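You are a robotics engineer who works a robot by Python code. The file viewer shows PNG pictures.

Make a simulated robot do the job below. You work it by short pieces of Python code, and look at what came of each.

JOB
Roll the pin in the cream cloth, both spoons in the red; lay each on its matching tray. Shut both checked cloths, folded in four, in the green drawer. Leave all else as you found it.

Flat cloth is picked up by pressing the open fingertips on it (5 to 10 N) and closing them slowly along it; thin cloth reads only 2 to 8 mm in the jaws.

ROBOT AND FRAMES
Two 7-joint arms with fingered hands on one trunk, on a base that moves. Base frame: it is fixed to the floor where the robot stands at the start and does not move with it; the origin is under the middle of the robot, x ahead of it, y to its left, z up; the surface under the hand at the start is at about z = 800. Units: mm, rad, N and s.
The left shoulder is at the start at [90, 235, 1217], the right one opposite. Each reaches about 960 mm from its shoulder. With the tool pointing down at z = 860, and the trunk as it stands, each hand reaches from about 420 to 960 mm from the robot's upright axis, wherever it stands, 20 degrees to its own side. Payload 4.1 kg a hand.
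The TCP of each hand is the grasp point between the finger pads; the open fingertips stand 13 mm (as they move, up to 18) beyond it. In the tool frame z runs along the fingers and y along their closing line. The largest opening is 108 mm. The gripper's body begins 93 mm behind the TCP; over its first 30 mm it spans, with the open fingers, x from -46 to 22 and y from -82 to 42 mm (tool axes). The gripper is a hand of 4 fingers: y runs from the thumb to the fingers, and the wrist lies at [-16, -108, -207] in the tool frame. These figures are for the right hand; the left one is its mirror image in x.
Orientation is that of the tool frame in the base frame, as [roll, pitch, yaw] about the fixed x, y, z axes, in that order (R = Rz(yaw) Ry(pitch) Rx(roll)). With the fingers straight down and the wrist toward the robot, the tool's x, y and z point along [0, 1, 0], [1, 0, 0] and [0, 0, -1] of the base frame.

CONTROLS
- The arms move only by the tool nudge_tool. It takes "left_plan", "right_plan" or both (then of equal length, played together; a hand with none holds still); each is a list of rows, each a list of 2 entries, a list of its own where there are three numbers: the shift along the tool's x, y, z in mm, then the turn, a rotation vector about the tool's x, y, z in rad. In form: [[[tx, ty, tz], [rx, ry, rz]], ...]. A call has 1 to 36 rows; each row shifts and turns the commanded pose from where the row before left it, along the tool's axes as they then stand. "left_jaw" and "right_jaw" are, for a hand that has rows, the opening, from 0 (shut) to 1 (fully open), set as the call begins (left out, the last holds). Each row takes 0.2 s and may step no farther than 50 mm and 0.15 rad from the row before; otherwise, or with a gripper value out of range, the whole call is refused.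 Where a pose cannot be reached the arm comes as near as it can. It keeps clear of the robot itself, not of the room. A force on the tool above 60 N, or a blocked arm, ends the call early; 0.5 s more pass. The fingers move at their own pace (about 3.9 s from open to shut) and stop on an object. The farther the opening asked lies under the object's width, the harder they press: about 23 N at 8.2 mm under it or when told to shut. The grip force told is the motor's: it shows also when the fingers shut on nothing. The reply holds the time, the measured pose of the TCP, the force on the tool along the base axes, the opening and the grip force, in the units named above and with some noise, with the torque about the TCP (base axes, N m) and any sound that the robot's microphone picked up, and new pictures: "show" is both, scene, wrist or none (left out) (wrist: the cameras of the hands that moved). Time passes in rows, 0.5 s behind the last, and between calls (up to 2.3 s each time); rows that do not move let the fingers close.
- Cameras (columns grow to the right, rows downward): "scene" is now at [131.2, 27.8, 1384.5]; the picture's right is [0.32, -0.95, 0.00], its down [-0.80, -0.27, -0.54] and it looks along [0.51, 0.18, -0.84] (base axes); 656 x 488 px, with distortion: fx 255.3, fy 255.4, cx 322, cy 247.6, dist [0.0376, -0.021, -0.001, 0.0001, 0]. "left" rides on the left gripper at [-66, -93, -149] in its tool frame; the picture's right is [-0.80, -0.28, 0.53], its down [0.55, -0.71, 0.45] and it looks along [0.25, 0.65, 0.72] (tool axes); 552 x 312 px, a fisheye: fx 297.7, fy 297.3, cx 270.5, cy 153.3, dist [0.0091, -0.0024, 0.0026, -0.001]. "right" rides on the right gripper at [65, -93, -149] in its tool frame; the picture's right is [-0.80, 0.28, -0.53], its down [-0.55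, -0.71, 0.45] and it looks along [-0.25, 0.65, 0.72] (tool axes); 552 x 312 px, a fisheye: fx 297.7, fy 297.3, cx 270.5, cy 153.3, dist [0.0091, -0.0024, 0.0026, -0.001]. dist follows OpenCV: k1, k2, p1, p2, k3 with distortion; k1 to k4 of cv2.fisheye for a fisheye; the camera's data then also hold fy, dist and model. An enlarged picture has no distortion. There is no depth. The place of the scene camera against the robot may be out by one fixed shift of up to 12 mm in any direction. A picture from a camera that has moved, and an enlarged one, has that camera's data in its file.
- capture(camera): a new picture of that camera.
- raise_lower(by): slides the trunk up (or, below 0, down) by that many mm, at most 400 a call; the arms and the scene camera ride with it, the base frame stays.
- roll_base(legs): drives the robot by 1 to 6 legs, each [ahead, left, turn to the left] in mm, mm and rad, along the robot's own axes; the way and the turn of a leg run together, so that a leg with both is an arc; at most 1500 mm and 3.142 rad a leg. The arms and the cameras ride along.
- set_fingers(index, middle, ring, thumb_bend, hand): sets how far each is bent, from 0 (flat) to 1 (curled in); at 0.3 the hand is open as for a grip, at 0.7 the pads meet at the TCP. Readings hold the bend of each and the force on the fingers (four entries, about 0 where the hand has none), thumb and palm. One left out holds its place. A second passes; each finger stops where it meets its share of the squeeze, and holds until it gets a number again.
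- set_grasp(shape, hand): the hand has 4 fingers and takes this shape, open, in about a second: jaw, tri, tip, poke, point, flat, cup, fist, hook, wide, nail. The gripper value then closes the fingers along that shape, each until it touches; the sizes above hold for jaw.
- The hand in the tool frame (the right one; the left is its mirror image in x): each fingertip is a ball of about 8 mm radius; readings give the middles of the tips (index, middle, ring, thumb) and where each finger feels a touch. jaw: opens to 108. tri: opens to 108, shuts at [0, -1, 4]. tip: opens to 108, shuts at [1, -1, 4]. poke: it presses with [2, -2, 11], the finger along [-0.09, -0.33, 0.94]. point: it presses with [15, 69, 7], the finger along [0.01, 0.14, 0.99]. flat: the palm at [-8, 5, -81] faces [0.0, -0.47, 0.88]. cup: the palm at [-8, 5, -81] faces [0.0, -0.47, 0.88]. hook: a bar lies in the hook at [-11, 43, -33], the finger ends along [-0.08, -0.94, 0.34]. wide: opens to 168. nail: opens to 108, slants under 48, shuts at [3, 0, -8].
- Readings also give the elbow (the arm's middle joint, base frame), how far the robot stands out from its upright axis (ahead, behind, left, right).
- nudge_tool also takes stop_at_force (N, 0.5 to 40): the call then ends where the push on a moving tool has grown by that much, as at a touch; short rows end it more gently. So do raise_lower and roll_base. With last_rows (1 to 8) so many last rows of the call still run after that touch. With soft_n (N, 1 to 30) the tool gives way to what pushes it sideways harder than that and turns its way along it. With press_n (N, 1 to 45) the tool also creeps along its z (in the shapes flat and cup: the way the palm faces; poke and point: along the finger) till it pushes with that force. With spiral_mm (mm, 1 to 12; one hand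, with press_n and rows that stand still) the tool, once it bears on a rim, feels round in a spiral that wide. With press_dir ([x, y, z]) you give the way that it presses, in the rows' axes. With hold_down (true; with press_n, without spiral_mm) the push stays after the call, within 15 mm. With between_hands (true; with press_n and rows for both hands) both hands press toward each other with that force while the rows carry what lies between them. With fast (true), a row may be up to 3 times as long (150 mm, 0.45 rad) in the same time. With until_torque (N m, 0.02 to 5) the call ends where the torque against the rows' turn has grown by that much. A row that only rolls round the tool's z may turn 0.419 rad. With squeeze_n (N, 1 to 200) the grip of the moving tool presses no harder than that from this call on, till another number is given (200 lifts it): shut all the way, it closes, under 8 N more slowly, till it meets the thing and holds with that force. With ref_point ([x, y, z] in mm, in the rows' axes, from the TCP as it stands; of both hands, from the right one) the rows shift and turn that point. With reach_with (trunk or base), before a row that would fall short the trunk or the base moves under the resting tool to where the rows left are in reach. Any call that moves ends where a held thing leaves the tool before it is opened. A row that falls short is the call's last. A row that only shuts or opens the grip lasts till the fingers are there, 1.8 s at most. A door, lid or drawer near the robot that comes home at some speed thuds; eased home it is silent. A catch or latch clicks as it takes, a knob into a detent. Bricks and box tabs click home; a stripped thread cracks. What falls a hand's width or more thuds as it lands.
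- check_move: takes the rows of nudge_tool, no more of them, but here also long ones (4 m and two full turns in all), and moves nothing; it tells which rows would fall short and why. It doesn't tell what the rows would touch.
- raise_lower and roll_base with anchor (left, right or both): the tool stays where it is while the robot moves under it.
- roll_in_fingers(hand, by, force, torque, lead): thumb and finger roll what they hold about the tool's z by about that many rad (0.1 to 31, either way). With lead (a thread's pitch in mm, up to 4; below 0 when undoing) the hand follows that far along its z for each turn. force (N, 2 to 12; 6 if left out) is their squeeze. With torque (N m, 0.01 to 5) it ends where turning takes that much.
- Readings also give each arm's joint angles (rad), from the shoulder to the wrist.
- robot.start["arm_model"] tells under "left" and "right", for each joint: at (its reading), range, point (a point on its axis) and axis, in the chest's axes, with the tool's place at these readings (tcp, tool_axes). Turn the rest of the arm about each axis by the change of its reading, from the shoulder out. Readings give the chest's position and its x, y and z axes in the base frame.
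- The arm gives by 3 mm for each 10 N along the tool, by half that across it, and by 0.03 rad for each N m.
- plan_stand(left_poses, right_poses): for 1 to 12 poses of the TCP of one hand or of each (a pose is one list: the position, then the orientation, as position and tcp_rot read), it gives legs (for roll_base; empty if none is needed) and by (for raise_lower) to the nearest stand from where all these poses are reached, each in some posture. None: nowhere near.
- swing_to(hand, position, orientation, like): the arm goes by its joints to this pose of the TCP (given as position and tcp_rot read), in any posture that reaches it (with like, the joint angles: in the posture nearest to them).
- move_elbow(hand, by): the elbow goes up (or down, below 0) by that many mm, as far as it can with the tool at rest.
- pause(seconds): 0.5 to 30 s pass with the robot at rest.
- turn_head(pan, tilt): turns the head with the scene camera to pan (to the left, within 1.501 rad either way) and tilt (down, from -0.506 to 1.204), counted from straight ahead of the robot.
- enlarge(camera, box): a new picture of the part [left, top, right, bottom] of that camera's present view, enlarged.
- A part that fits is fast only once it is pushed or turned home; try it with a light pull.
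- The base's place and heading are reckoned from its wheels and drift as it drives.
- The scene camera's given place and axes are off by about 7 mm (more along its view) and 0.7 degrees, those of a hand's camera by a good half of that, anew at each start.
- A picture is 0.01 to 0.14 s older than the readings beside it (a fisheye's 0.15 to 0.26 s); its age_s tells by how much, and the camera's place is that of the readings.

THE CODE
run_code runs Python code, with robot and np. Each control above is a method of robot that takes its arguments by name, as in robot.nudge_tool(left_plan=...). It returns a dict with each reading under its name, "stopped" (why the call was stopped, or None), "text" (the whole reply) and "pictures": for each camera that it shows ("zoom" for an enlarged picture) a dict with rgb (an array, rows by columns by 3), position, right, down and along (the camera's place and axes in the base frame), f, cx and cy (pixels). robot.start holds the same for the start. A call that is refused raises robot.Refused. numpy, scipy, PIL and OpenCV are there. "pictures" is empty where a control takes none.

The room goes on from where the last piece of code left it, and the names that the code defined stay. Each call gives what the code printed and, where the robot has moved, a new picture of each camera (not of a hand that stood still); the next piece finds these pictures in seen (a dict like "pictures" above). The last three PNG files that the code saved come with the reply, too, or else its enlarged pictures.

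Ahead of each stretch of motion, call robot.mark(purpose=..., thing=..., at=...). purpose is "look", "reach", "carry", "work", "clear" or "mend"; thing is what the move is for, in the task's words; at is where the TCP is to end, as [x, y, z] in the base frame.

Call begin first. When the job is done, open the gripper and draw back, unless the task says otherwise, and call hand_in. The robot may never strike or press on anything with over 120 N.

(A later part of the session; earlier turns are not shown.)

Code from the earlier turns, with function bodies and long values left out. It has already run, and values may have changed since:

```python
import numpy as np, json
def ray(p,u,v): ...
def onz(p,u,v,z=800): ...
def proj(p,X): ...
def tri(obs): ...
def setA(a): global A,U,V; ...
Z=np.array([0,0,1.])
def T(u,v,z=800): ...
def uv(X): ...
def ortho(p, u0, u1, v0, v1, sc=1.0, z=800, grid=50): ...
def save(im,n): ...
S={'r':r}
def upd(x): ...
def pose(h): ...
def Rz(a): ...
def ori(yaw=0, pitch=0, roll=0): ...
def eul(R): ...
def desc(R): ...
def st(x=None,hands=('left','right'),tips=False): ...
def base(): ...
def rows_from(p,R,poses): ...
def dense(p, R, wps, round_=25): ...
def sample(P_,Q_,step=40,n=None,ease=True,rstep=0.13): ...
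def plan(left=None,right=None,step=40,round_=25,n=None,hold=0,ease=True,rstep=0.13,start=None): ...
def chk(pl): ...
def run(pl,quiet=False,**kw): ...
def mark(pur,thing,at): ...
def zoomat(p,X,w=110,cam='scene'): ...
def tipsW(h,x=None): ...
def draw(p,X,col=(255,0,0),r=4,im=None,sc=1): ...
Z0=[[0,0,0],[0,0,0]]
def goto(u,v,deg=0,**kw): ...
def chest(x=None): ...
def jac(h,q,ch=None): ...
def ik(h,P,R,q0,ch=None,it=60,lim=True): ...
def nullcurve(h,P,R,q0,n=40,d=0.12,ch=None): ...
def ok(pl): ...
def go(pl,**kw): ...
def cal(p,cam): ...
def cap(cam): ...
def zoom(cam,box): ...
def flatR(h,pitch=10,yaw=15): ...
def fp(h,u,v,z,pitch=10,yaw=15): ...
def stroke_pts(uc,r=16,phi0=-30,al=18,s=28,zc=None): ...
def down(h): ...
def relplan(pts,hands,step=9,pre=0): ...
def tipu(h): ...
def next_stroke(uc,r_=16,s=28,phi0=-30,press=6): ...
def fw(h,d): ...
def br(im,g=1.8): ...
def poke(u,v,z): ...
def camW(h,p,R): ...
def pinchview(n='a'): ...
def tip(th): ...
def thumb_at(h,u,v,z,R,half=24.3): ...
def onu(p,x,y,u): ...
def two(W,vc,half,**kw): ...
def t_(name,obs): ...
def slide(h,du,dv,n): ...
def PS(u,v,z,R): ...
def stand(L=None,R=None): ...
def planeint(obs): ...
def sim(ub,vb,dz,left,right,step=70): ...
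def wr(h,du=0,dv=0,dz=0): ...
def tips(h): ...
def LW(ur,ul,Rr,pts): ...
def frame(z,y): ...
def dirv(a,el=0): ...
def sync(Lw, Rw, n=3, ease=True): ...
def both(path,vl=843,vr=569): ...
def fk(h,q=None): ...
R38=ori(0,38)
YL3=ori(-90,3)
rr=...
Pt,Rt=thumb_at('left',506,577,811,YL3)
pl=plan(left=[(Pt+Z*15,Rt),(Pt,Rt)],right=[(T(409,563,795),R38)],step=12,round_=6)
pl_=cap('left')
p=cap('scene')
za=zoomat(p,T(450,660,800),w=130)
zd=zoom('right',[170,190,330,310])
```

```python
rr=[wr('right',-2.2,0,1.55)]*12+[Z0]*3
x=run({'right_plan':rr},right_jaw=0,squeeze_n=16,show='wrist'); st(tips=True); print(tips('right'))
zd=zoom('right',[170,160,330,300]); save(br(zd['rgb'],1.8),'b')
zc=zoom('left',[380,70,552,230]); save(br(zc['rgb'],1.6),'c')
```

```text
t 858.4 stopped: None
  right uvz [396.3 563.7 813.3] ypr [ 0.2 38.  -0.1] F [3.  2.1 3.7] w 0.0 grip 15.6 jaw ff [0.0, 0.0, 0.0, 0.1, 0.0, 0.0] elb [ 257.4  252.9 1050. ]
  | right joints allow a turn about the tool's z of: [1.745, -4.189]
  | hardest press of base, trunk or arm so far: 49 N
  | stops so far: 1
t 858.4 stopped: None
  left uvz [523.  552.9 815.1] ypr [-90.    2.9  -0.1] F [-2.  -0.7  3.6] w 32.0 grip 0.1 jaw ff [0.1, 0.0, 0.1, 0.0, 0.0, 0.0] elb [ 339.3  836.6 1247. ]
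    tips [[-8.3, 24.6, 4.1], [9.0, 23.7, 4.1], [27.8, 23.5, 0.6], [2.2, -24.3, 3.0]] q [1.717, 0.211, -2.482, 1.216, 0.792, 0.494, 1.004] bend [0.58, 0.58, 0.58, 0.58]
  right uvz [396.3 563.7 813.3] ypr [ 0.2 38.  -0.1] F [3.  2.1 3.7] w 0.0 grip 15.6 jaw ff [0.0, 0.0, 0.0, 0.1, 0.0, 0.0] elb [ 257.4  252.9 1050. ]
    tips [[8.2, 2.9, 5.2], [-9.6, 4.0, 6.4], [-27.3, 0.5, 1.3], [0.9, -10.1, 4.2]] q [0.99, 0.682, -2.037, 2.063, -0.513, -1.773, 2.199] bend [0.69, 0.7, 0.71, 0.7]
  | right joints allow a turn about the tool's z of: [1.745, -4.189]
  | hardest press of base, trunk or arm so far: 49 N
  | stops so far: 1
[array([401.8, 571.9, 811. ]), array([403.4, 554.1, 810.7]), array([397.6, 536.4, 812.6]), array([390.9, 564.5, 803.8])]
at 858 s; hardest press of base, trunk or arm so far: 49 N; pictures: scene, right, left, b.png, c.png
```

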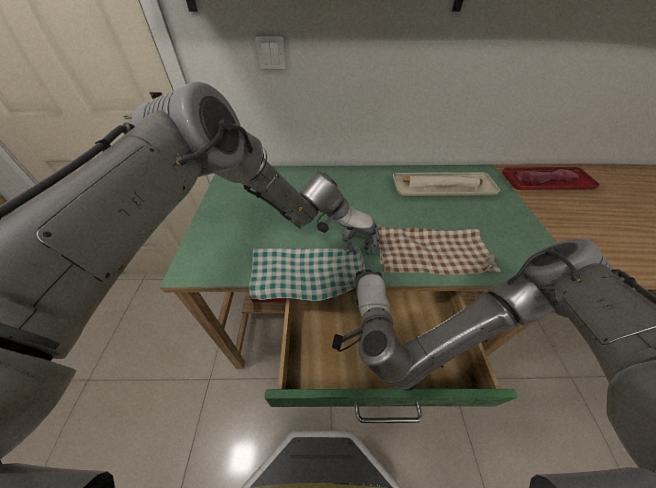

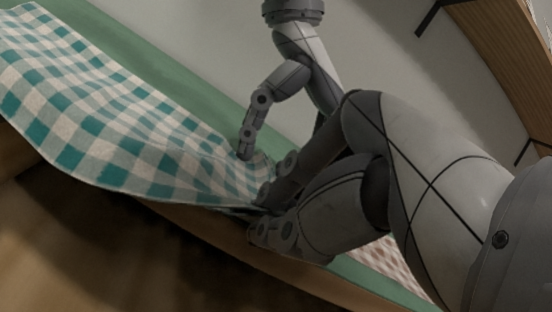

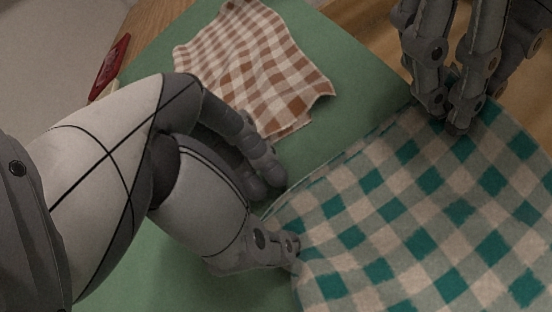

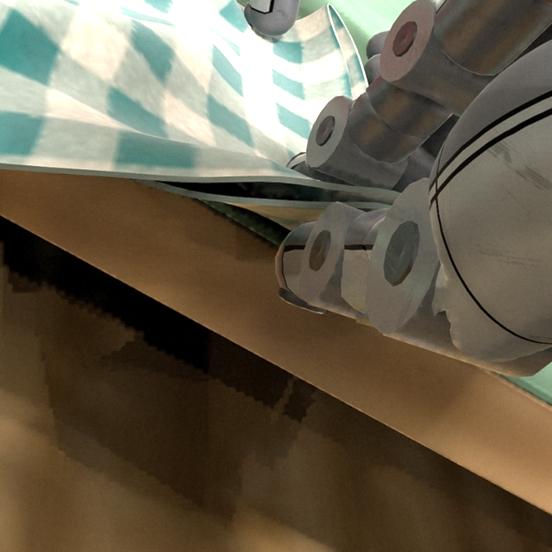

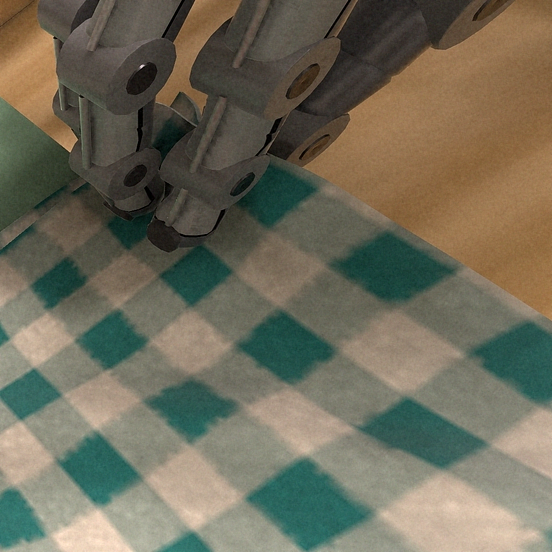

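```python
mark('reach','green checked cloth',T(525,560,814))
x=run({'left_plan':[[wr('left',1,0,-1)[0],[np.radians(3.5),0,0]],Z0,Z0]},press_n=7,quiet=True); print(tips('left'),desc(pose('left')[1]))
x=run({'left_plan':[wr('left',0,1.3,0)]*6+[Z0]*4},press_n=7,left_jaw=0,squeeze_n=16,show='wrist'); st(tips=True); print(tips('left'))
zc=zoom('left',[210,140,380,300]); save(br(zc['rgb'],1.6),'c')
p=cap('scene'); za=zoomat(p,T(500,570,810),w=70); save(br(za['rgb'],1.5),'a')
```

```text
[array([515.4, 527.9, 808.9]), array([532.7, 528.9, 808.8]), array([551.5, 529.1, 812.3]), array([525.8, 576.9, 810.2])] [-89.9  -0.3  -0.2]
t 862.1 stopped: None
  left uvz [524.  561.1 812.8] ypr [-89.9  -0.5  -0.1] F [-4.8  1.   7.6] w 0.0 grip 15.7 jaw ff [0.0, 0.1, 0.0, 0.1, 0.0, 0.0] elb [ 337.2  824.6 1253. ]
  | left joints allow a turn about the tool's z of: [0.524, -2.967]
  | hardest press of base, trunk or arm so far: 49 N
  | stops so far: 1
t 862.1 stopped: None
  left uvz [524.  561.1 812.8] ypr [-89.9  -0.5  -0.1] F [-4.8  1.   7.6] w 0.0 grip 15.7 jaw ff [0.0, 0.1, 0.0, 0.1, 0.0, 0.0] elb [ 337.2  824.6 1253. ]
    tips [[-12.2, 0.8, 4.2], [9.6, 0.0, 3.1], [26.8, -0.6, 0.0], [-0.7, -10.6, 2.7]] q [1.745, 0.183, -2.539, 1.206, 0.78, 0.503, 1.059] bend [0.7, 0.72, 0.72, 0.67]
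  right uvz [396.1 563.6 813.3] ypr [ 0.2 38.  -0.1] F [4.1 1.6 3.8] w 0.0 grip 16.5 jaw ff [0.1, 0.0, 0.2, 0.1, 0.1, 0.1] elb [ 257.4  252.9 1050. ]
    tips [[8.2, 2.9, 5.2], [-9.6, 4.0, 6.4], [-27.3, 0.5, 1.3], [0.9, -10.1, 4.2]] q [0.99, 0.682, -2.037, 2.063, -0.511, -1.772, 2.199] bend [0.69, 0.7, 0.71, 0.7]
  | left joints allow a turn about the tool's z of: [0.524, -2.967]
  | hardest press of base, trunk or arm so far: 49 N
  | stops so far: 1
[array([511.8, 560.3, 808.6]), array([533.6, 561.1, 809.7]), array([550.8, 561.7, 812.8]), array([523.3, 571.7, 810.2])]
at 862 s; hardest press of base, trunk or arm so far: 49 N; pictures: scene, left, c.png, a.png
```

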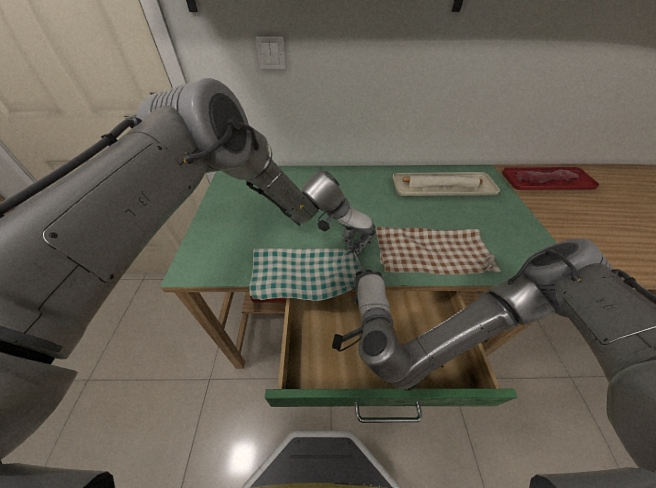

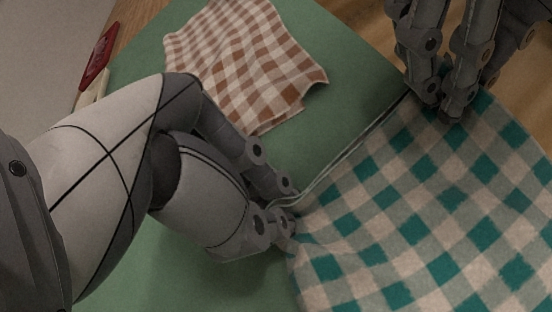

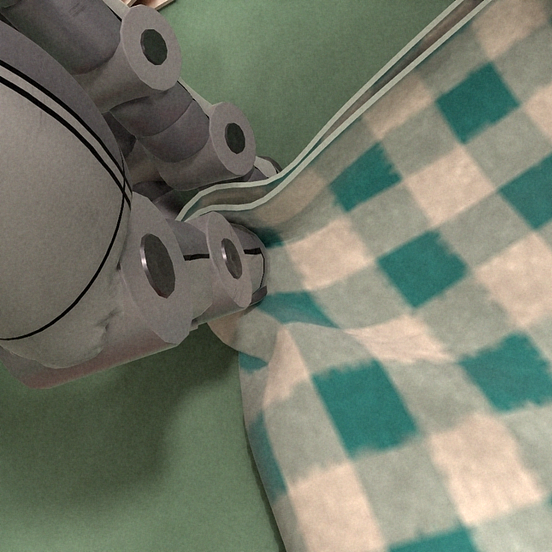

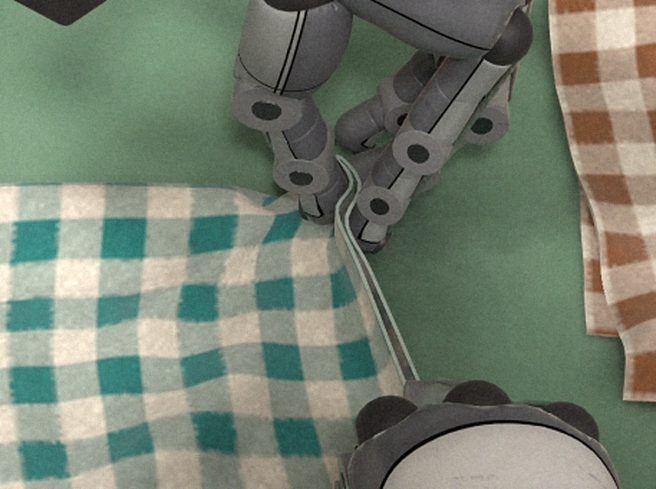

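```python
YL0=ori(-90,0)
def strip(path,sp=121):
    return [(T(u+sp,v-2,z),YL0) for u,v,z,pit in path],[(T(u,v,z),ori(0,pit)) for u,v,z,pit in path]
b0=base()[0]
lay=[(226,540,1030,0),(226,620,930,0),(226,780,850,0),(226,700,820,-5),(224,590,698,-10)]
for ub,vb in ((-300,600),(-300,640),(-270,620)):
    print(ub,vb,sim(ub,vb,0,*strip(lay,119),step=90))
Lw,Rw=strip([(399,572,850,30),(402,598,940,15),(402,606,1035,0)])
pl=sync(Lw,Rw,4); print(robot.check_move(**pl)['text'][:200])
if ok(pl):
    mark('carry','green checked cloth',Rw[-1][0])
    x=go(pl,show='both')
    p=cap('scene'); za=zoomat(p,T(450,650,900),w=200); save(br(za['rgb'],1.5),'a')
```

```text
-300 600 (10, 'every row is in reach')
-300 640 (10, 'every row is in reach')
-270 620 (10, 'every row is in reach')
every row is in reach
left fingertips at the last pose, as now bent (base frame): [[717.0, 331.0, 1029.0], [737.0, 322.0, 1030.0], [753.0, 316.0, 1033.0], [732.0, 338.0, 1030.0]]
right fingertips at t
t 865.1 stopped: None
  left uvz [ 521.3  603.5 1033.1] ypr [-90.3   0.    0.1] F [-5.3 -0.   1.8] w 0.0 grip 16.0 jaw ff [0.0, 0.0, 0.0, 0.0, 0.0, 0.0] elb [ 309.6  922.  1390. ]
  right uvz [ 402.9  605.6 1035.8] ypr [0.2 0.1 0.1] F [3.8 1.8 0.8] w 0.0 grip 16.2 jaw ff [0.0, 0.0, 0.0, 0.1, 0.0, 0.1] elb [ 299.8  247.2 1253. ]
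  | left joints allow a turn about the tool's z of: [1.222, -1.396]
  | right joints allow a turn about the tool's z of: [1.222, -2.967]
  | hardest press of base, trunk or arm so far: 49 N
  | stops so far: 1
at 867 s; hardest press of base, trunk or arm so far: 49 N; pictures: scene, right, left, a.png
```

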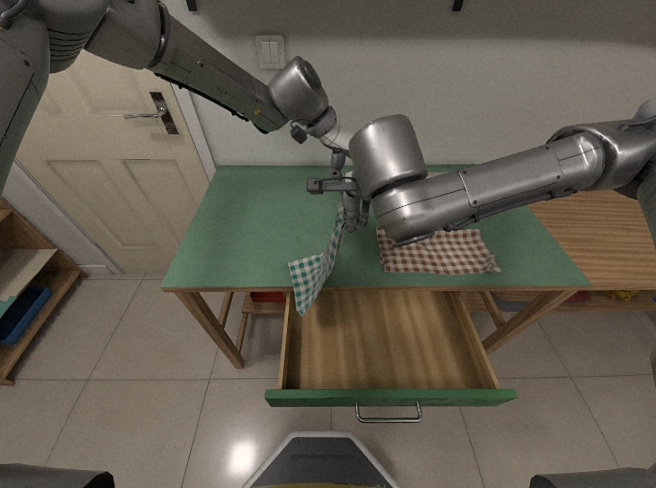

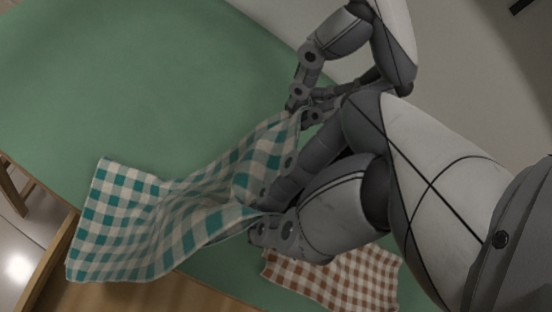

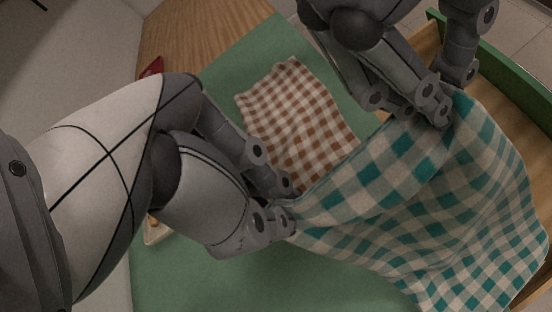

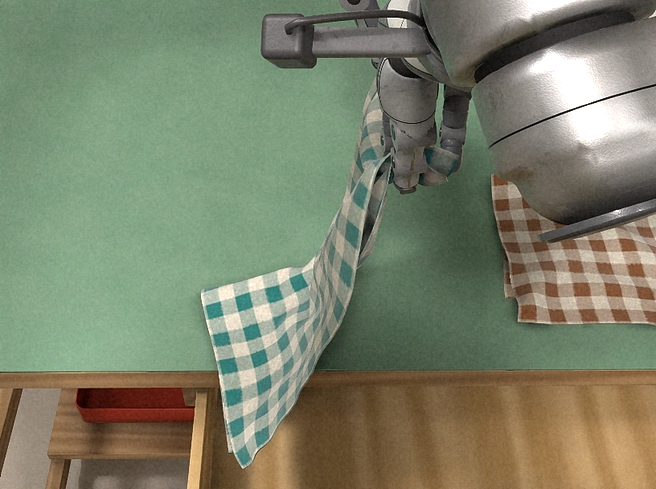

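```python
mark('carry','green checked cloth',T(228,546,1035))
x=goto(-300,600); st()
p=cap('scene'); za=zoomat(p,T(290,560,850),w=200); save(br(za['rgb'],1.5),'a')
pr_=cap('right'); pl_=cap('left'); save(br(pl_['rgb'],1.5),'b'); save(br(pr_['rgb'],1.5),'c')
```

```text
base (array([-298.8,  599. ,   -0.1]), 1208.4, [720.0, 290.0, 330.0, 490.0]) None
t 868.6 stopped: None
  left uvz [ 351.6  542.7 1032.9] ypr [-90.4   0.    0. ] F [-5.2 -1.9  0.3] w 0.0 grip 15.7 jaw ff [0.0, 0.1, 0.0, 0.1, 0.1, 0.1] elb [ 140.5  861.2 1389. ]
  right uvz [ 233.   544.6 1035.5] ypr [-0.   0.1  0. ] F [4.3 1.4 0.9] w 0.0 grip 15.8 jaw ff [0.0, 0.0, 0.0, 0.0, 0.0, 0.1] elb [ 128.5  186.4 1253. ]
  | hardest press of base, trunk or arm so far: 49 N
  | stops so far: 1
at 871 s; hardest press of base, trunk or arm so far: 49 N; pictures: scene, right, left, a.png, b.png, c.png
```

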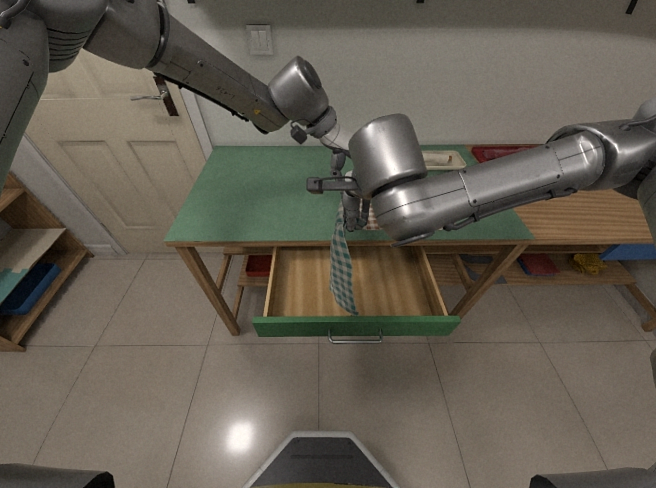

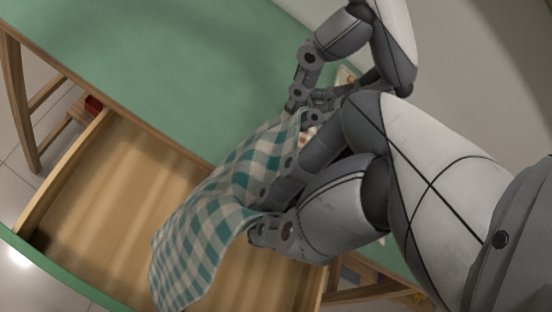

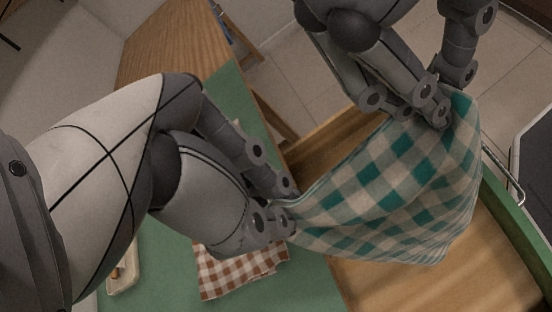

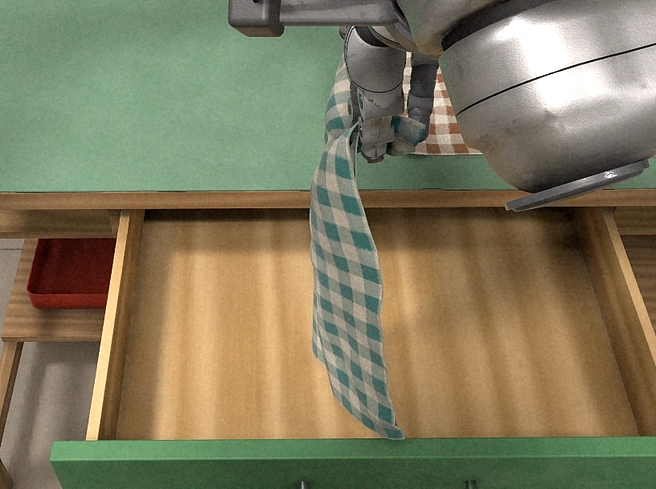

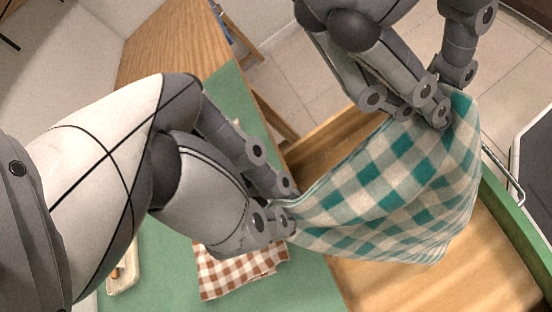

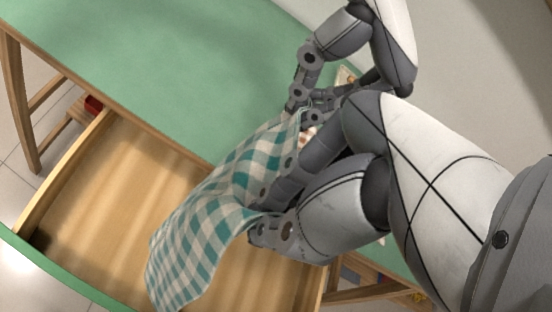

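```python
print('table edge scene',[uv(onz(za,*px,800)) for px in [(100,192),(480,189)]])
print('panel inner top',[uv(onz(za,*px,765)) for px in [(120,440),(600,437)]])
print('L wall inner top',[uv(onz(za,*px,755)) for px in [(130,215),(98,435)]],'R wall',[uv(onz(za,*px,755)) for px in [(603,210),(655,345)]])
print('table edge R cam',[uv(onz(pr_,*px,800)) for px in [(110,95),(205,160)]],' L cam',[uv(onz(pl_,*px,800)) for px in [(328,262),(345,305),(262,120)]])
zr=zoom('right',[110,170,270,312]); save(br(zr['rgb'],1.6),'b')
zl=zoom('left',[340,170,520,312]); save(br(zl['rgb'],1.6),'c')
zs=zoom('scene',[310,265,385,325]); save(br(zs['rgb'],1.5),'a')
for z in (700,720,740): print(z,uv(onz(za,403,437,z)),uv(onz(za,314,355,z)))
```

```text
table edge scene [array([396.2, 777.4, 800. ]), array([401.2, 409.6, 800. ])]
panel inner top [array([156. , 732.5, 765. ]), array([159.8, 342.8, 765. ])]
L wall inner top [array([405.8, 755.6, 755. ]), array([165.2, 753.3, 755. ])] R wall [array([413.9, 274.3, 755. ]), array([253.5, 267.7, 755. ])]
table edge R cam [array([408.7, 760.8, 800. ]), array([409.2, 575.8, 800. ])]  L cam [array([402.3, 515.6, 800. ]), array([404. , 580.3, 800. ]), array([410. , 206.9, 800. ])]
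700 [191.2 492.7 700. ] [275.8 570.4 700. ]
720 [181.4 495.8 720. ] [263.6 571.3 720. ]
740 [171.6 498.9 740. ] [251.4 572.2 740. ]
at 871 s; hardest press of base, trunk or arm so far: 49 N; pictures: b.png, c.png, a.png
```

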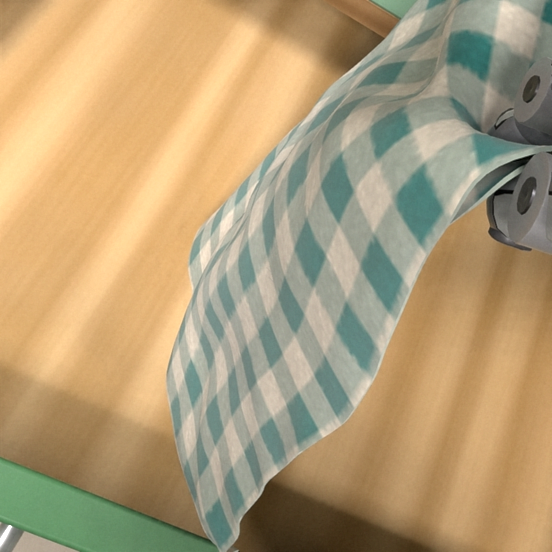

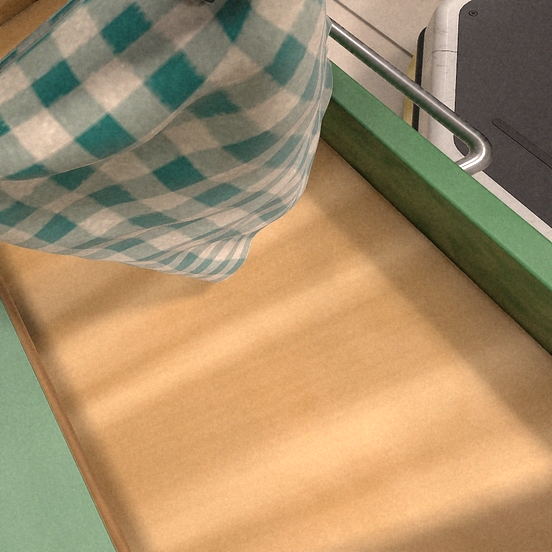

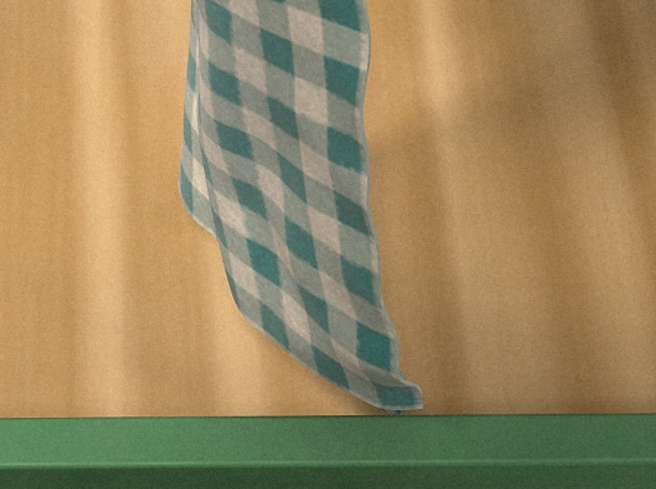

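```python
for nm,o in [('near',[(zs,422,408),(zr,232,548)]),('far',[(zs,185,205),(zr,190,272),(zl,222,280)])]:
    X,e=tri(o); print(nm,uv(X),e)
mark('carry','green checked cloth',T(248,546,1016))
x=go(sync([(T(361,543,1043),YL0)],[(T(248,546,1016),ori(0,0))],5),show='none')
x=upd(robot.pause(seconds=0.6))
p=cap('scene'); zs=zoom('scene',[300,230,400,325]); save(br(zs['rgb'],1.5),'a')
zr=zoom('right',[110,150,290,312]); save(br(zr['rgb'],1.6),'b')
zl=zoom('left',[310,150,520,312]); save(br(zl['rgb'],1.6),'c')
```

```text
near [166.9 501.9 752.8] [0.4, 0.4]
far [274.7 576.9 699.4] [3.2, 6.9, 4.0]
t 872.9 stopped: None
  left uvz [ 359.7  542.7 1042.9] ypr [-89.9   0.    0. ] F [-5.3 -0.4 -1.4] w 0.0 grip 15.7 jaw ff [0.0, 0.0, 0.0, 0.0, 0.1, 0.1] elb [ 141.4  863.8 1386. ]
  right uvz [ 248.3  546.8 1017.8] ypr [0.1 0.2 0. ] F [4.6 1.8 2.4] w 0.0 grip 15.7 jaw ff [0.0, 0.0, 0.0, 0.1, 0.1, 0.1] elb [ 130.8  188.6 1239. ]
  | left joints allow a turn about the tool's z of: [1.047, -1.396]
  | right joints allow a turn about the tool's z of: [1.222, -2.793]
  | hardest press of base, trunk or arm so far: 49 N
  | stops so far: 1
at 874 s; hardest press of base, trunk or arm so far: 49 N; pictures: scene, right, left, a.png, b.png, c.png
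```

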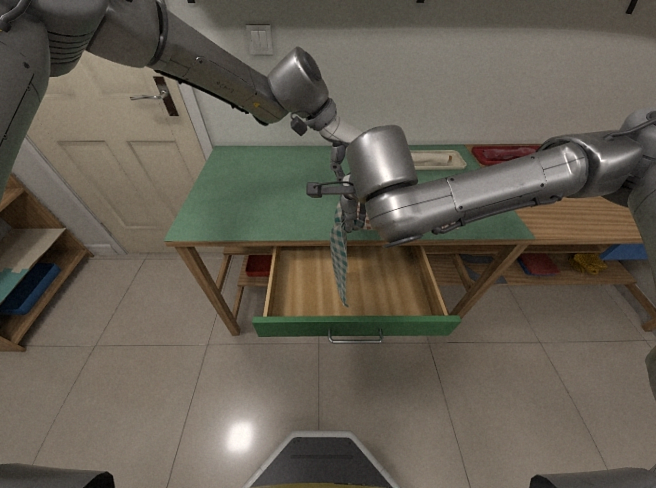

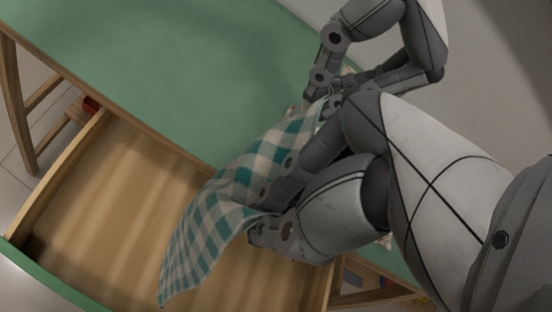

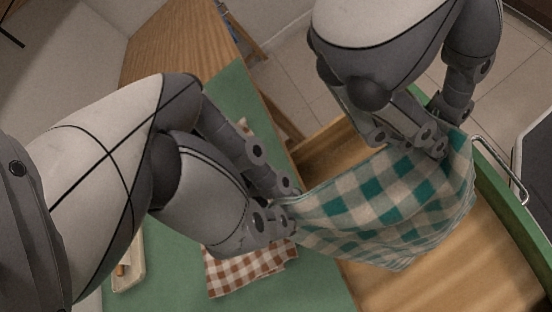

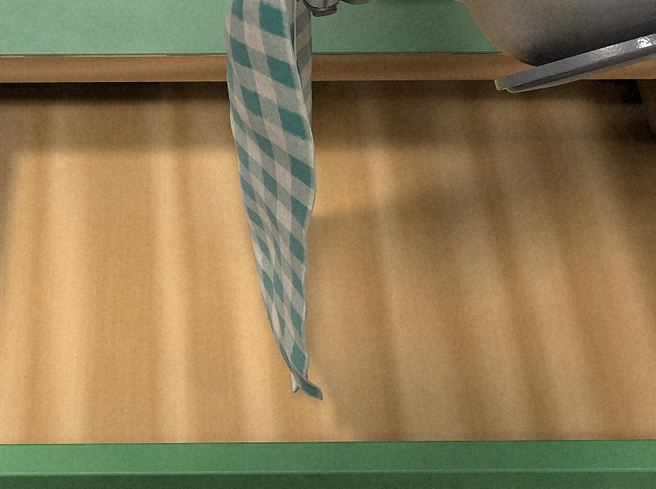

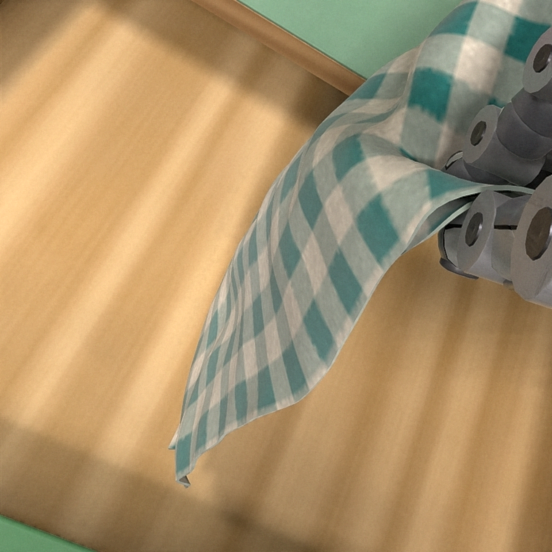

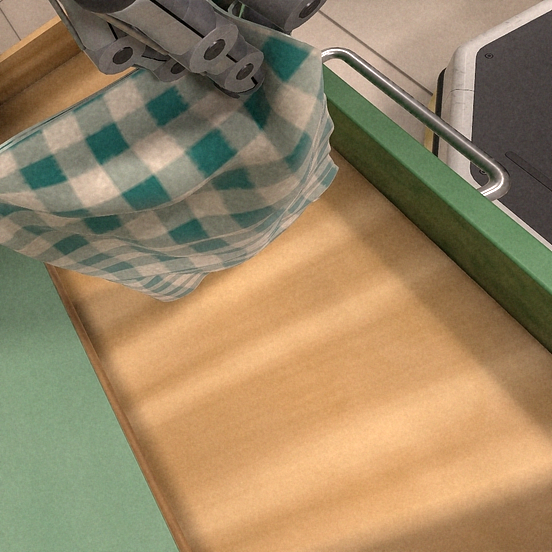

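```python
for nm,o in [('near A',[(zs,321,398),(zr,187,486)]),('near B',[(zs,295,390),(zr,170,448)]),('near B2',[(zs,295,390),(zl,339,168)])]:
    X,e=tri(o); print(nm,uv(X),e)
print('far',[uv(onz(zl,172,301,z)) for z in (690,705,720)])
print('table edge L',[uv(onz(zl,*px,800)) for px in [(60,300),(165,545)]],'panel L',[uv(onz(zl,*px,765)) for px in [(345,108),(545,290)]],'panel R',[uv(onz(zr,*px,765)) for px in [(10,519),(80,548)]])
```

```text
near A [200.7 526.1 732.6] [1.0, 1.0]
near B [213.6 539.2 717.3] [0.7, 0.7]
near B2 [188.1 541.2 766.3] [3.2, 3.2]
far [array([343.1, 555.9, 690. ]), array([341.7, 558.3, 705. ]), array([340.3, 560.7, 720. ])]
table edge L [array([405. , 541.5, 800. ]), array([407.5, 682.4, 800. ])] panel L [array([156.1, 503.5, 765. ]), array([157. , 639.1, 765. ])] panel R [array([164.4, 589.5, 765. ]), array([164.4, 559.6, 765. ])]
at 874 s; hardest press of base, trunk or arm so far: 49 N; pictures: none, as the robot has not moved
```

```python
def strip2(path):
    return [(T(u+np.sqrt(112**2-dz**2-dv**2),v+dv,z+dz),YL0) for u,v,z,pit,dv,dz in path],[(T(u,v,z),ori(0,pit)) for u,v,z,pit,dv,dz in path]
path=[(248,508,1014,0,-3,25),(246,560,990,0,0,25),(243,625,943,0,5,24),(241,695,885,0,8,22),(240,748,835,0,10,19)]
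Lw,Rw=strip2(path)
mark('carry','green checked cloth',Rw[-1][0])
x=go(sync(Lw,Rw,4),show='both')
p=cap('scene'); zs=zoomat(p,T(290,620,700),w=120); save(br(zs['rgb'],1.5),'a')
save(br(ortho(zs,150,450,440,800,sc=2.0,z=686),1.4),'b')
```

```text
t 878.4 stopped: None
  left uvz [350.1 760.5 853.5] ypr [-89.8   0.1   0. ] F [-5.3 -1.   0.4] w 0.0 grip 16.2 jaw ff [0.0, 0.0, 0.1, 0.0, 0.1, 0.1] elb [ 129.7 1012.7 1263. ]
  right uvz [240.9 749.3 834.6] ypr [-0.1  0.1 -0.1] F [1.9 0.8 2.1] w 0.0 grip 15.7 jaw ff [0.1, 0.0, 0.0, 0.1, 0.0, 0.1] elb [ 155.2  397.3 1107. ]
  | left joints allow a turn about the tool's z of: [6.283, -1.571]
  | right joints allow a turn about the tool's z of: [1.396, -2.967]
  | hardest press of base, trunk or arm so far: 49 N
  | stops so far: 1
at 879 s; hardest press of base, trunk or arm so far: 49 N; pictures: scene, right, left, a.png, b.png
```

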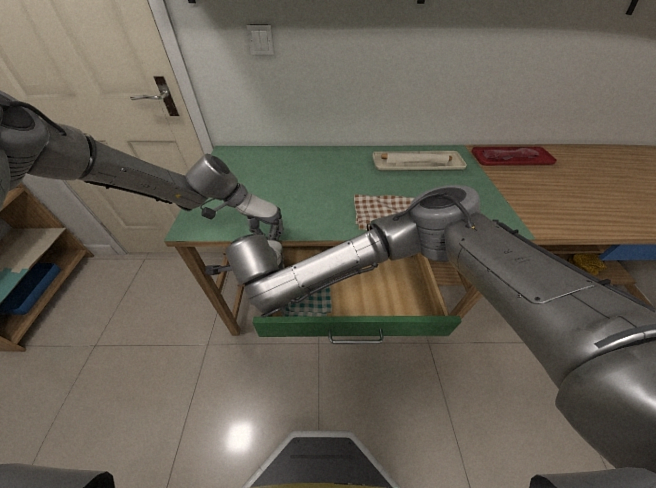

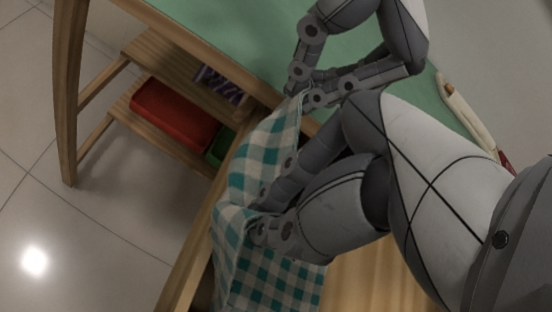

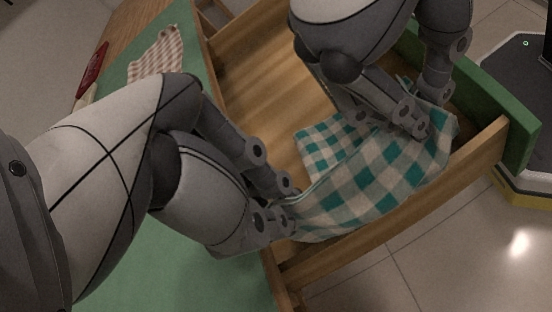

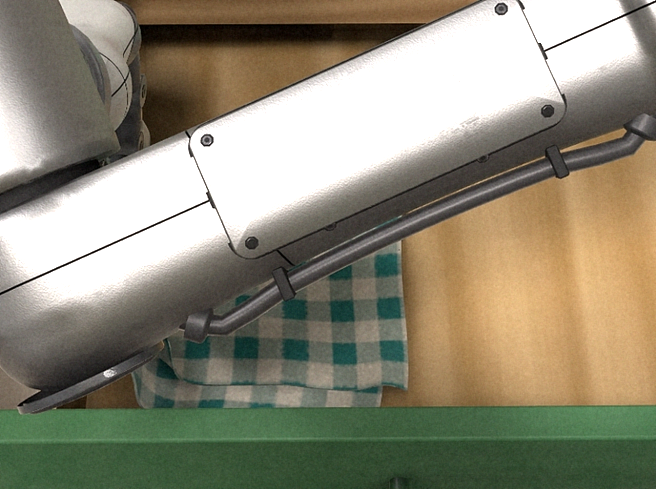

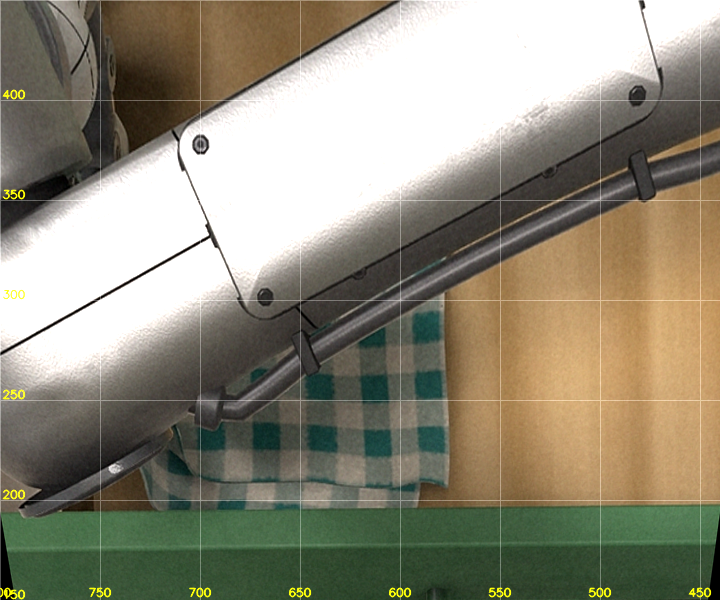

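```python
zl=zoom('left',[260,60,440,220]); save(br(zl['rgb'],1.6),'a')
pl_=cap('left'); pr_=cap('right')
save(br(ortho(pl_,150,450,500,800,sc=2.0,z=688),1.5),'b')
save(br(ortho(pr_,150,450,500,800,sc=2.0,z=688),1.5),'c')
```

```text
at 879 s; hardest press of base, trunk or arm so far: 49 N; pictures: a.png, b.png, c.png
```

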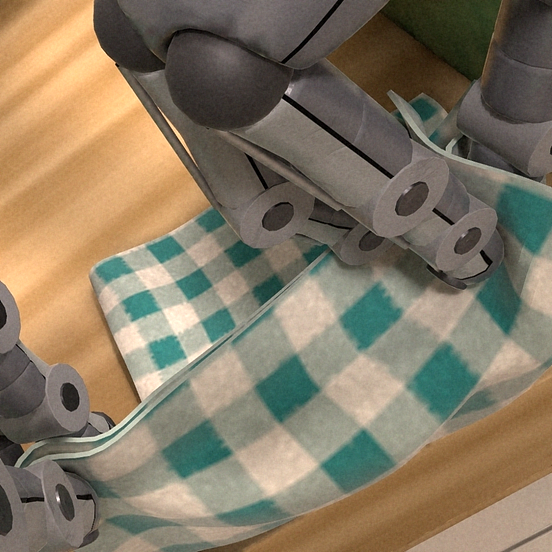

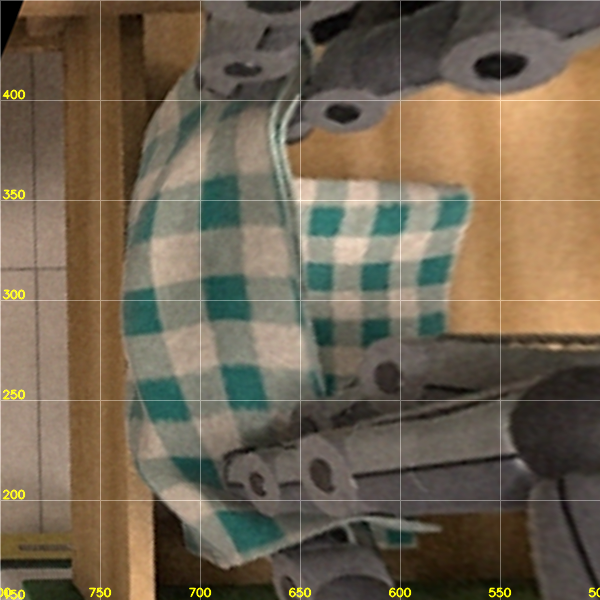

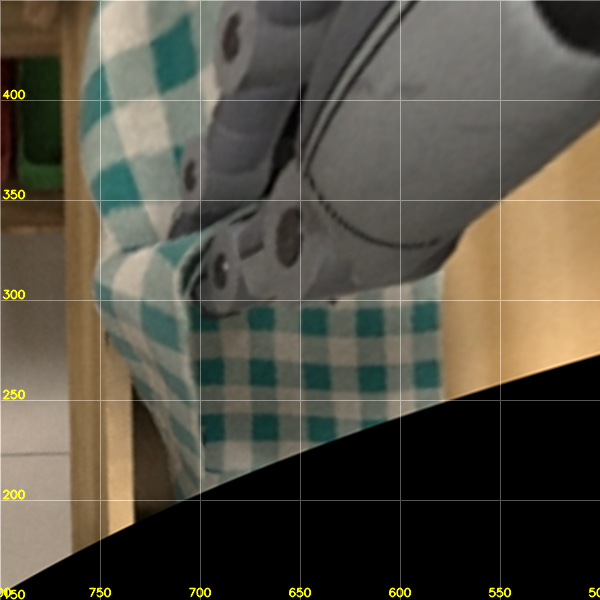

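```python
path=[(237,712,822,-3,4,16),(234,665,797,-6,-2,11),(233,625,757,-8,-5,6),(233,600,712,-8,-5,1)]
Lw,Rw=strip2(path)
mark('work','green checked cloth',Rw[-1][0])
x=go(sync(Lw,Rw,4),show='both',stop_at_force=15) if False else go(sync(Lw,Rw,4),show='both')
pl_=cap('left'); pr_=cap('right')
save(br(ortho(pl_,150,450,500,800,sc=2.0,z=694),1.6),'b')
save(br(ortho(pr_,150,450,500,800,sc=2.0,z=694),1.6),'c')
p=cap('scene'); zs=zoomat(p,T(290,620,700),w=120); save(br(zs['rgb'],1.5),'a')
```

```text
t 882.3 stopped: None
  left uvz [344.8 594.2 713.5] ypr [-90.3   0.1  -0.2] F [-5.8  1.2  0.2] w 0.0 grip 15.8 jaw ff [0.0, 0.1, 0.0, 0.1, 0.0, 0.0] elb [ 160.7  879.4 1134. ]
  right uvz [231.5 599.6 711.5] ypr [ 0.1 -8.1  0.2] F [3.1 1.  1.2] w 0.0 grip 16.2 jaw ff [0.0, 0.1, 0.0, 0.1, 0.0, 0.0] elb [ 121.4  265.8 1055. ]
  | left joints allow a turn about the tool's z of: [0.524, -1.222]
  | right joints allow a turn about the tool's z of: [1.396, -2.793]
  | hardest press of base, trunk or arm so far: 49 N
  | stops so far: 1
at 882 s; hardest press of base, trunk or arm so far: 49 N; pictures: scene, right, left, b.png, c.png, a.png
```

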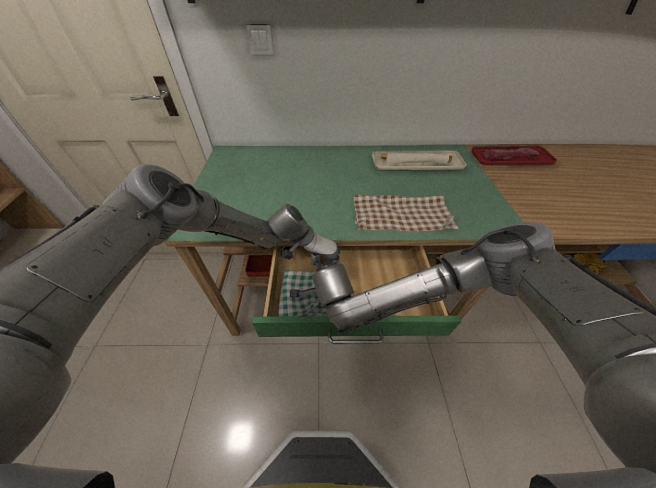

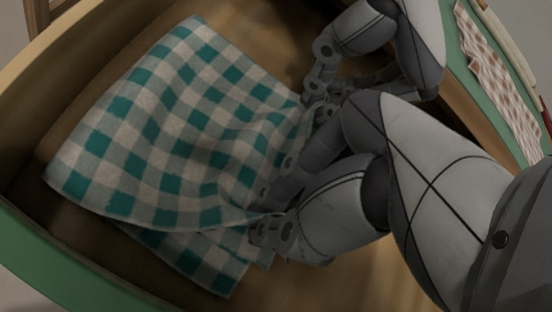

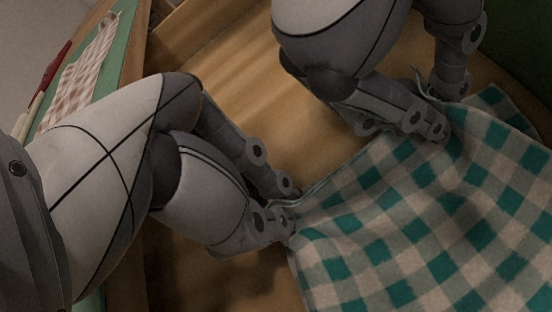

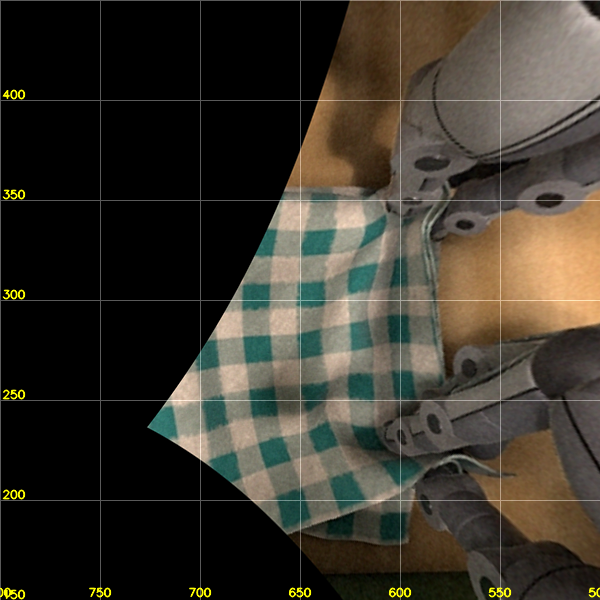

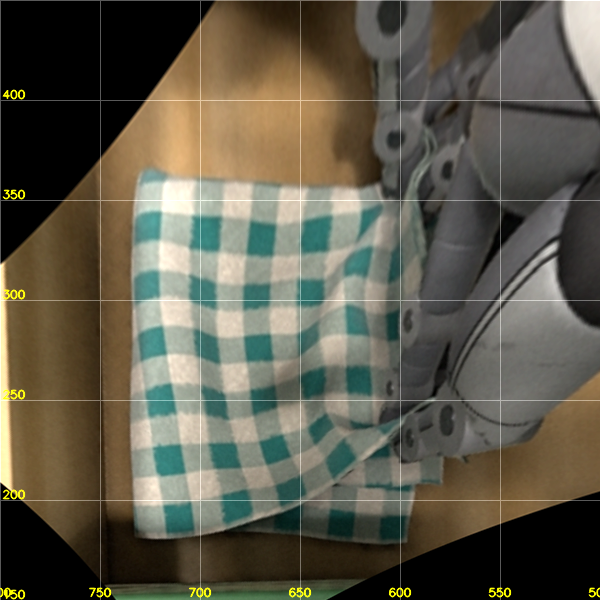

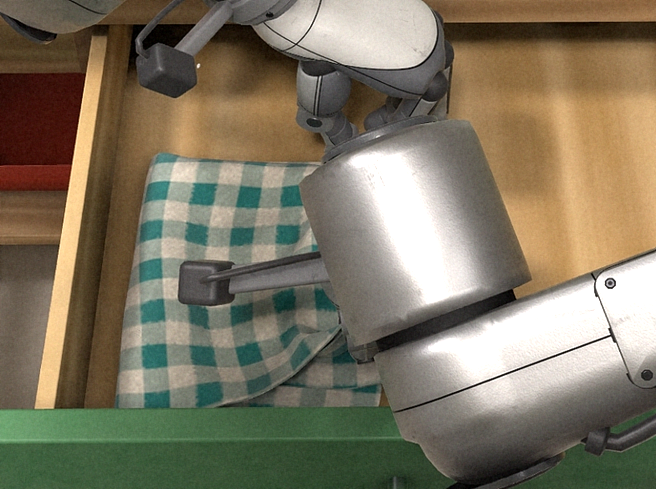

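```python
mark('clear','green checked cloth',T(232,598,790))
x=go({'left_plan':[wr('left',-1,-1,-3),wr('left',-1,-1,-3)],'right_plan':[wr('right',0,1,-2),wr('right',0,1,-2)]},quiet=True)
x=run({'left_plan':[Z0]*9,'right_plan':[Z0]*9},left_jaw=0.32,right_jaw=0.6,show='wrist')
pl_=cap('left'); pr_=cap('right'); save(br(pl_['rgb'],1.8),'a'); save(br(pr_['rgb'],1.8),'b'); print(tips('right'),tips('left'))
```

```text
t 887.7 stopped: None
  left uvz [343.2 590.7 708.1] ypr [-90.3   0.   -0.2] F [-1.5  1.1  1.3] w 34.1 grip 0.0 jaw ff [0.0, 0.1, 0.1, 0.0, 0.0, 0.1] elb [ 159.7  876.7 1129. ]
  right uvz [232.1 600.9 709.9] ypr [ 0.  -8.   0.1] F [0.2 2.  2.5] w 64.7 grip 0.1 jaw ff [0.1, 0.0, 0.0, 0.0, 0.0, 0.0] elb [ 120.5  267.6 1054. ]
  | left joints allow a turn about the tool's z of: [0.524, -1.222]
  | right joints allow a turn about the tool's z of: [1.222, -2.793]
  | hardest press of base, trunk or arm so far: 49 N
  | stops so far: 1
[array([271.6, 610.8, 700.5]), array([271.2, 590.9, 700.5]), array([271.2, 573.1, 703.6]), array([191.9, 597.8, 712.8])] [array([334.5, 565.8, 703.2]), array([352. , 565.2, 703.9]), array([371.7, 565.1, 706.8]), array([345.2, 617.1, 704.9])]
at 888 s; hardest press of base, trunk or arm so far: 49 N; pictures: scene, right, left, a.png, b.png
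```

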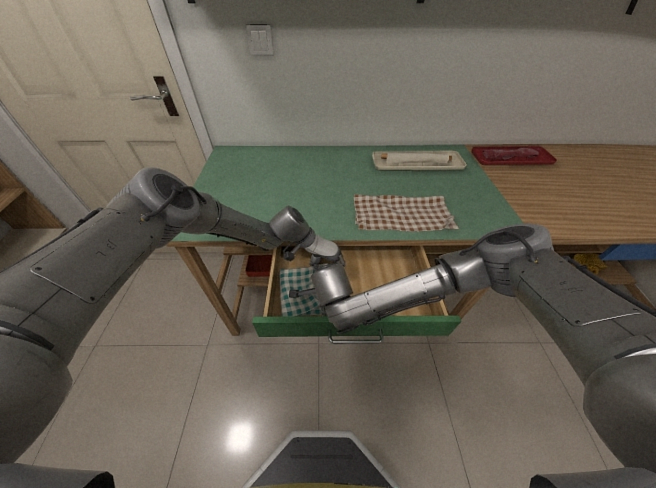

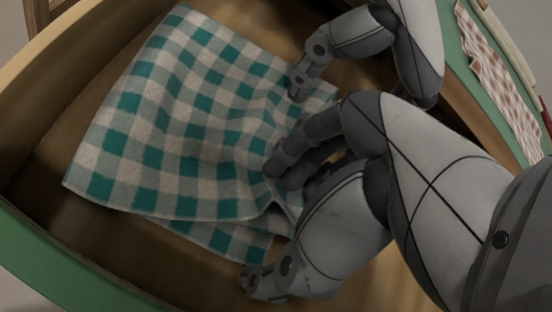

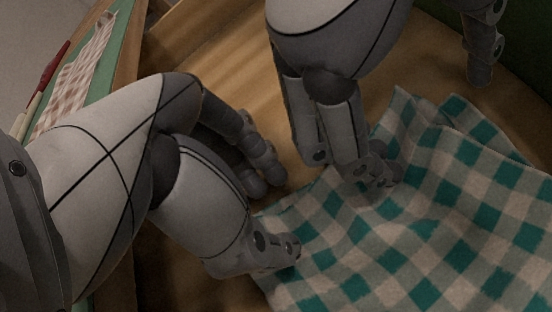

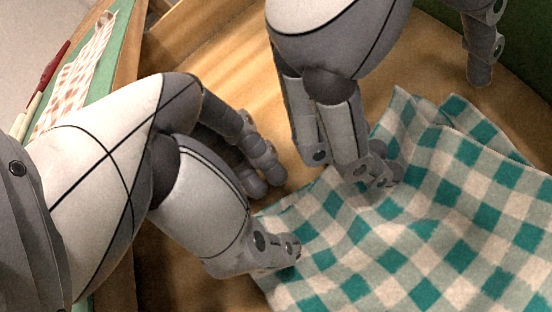

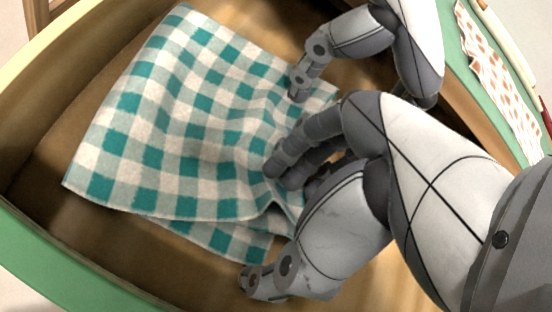

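```python
save(br(ortho(pl_,150,420,500,770,sc=2.4,z=694),1.8),'b')
save(br(ortho(pr_,150,420,500,770,sc=2.4,z=694),1.8),'c'); print(S['r']['right_bend'])
```

```text
[0.46, 0.46, 0.46, 0.46]
at 888 s; hardest press of base, trunk or arm so far: 49 N; pictures: b.png, c.png
```

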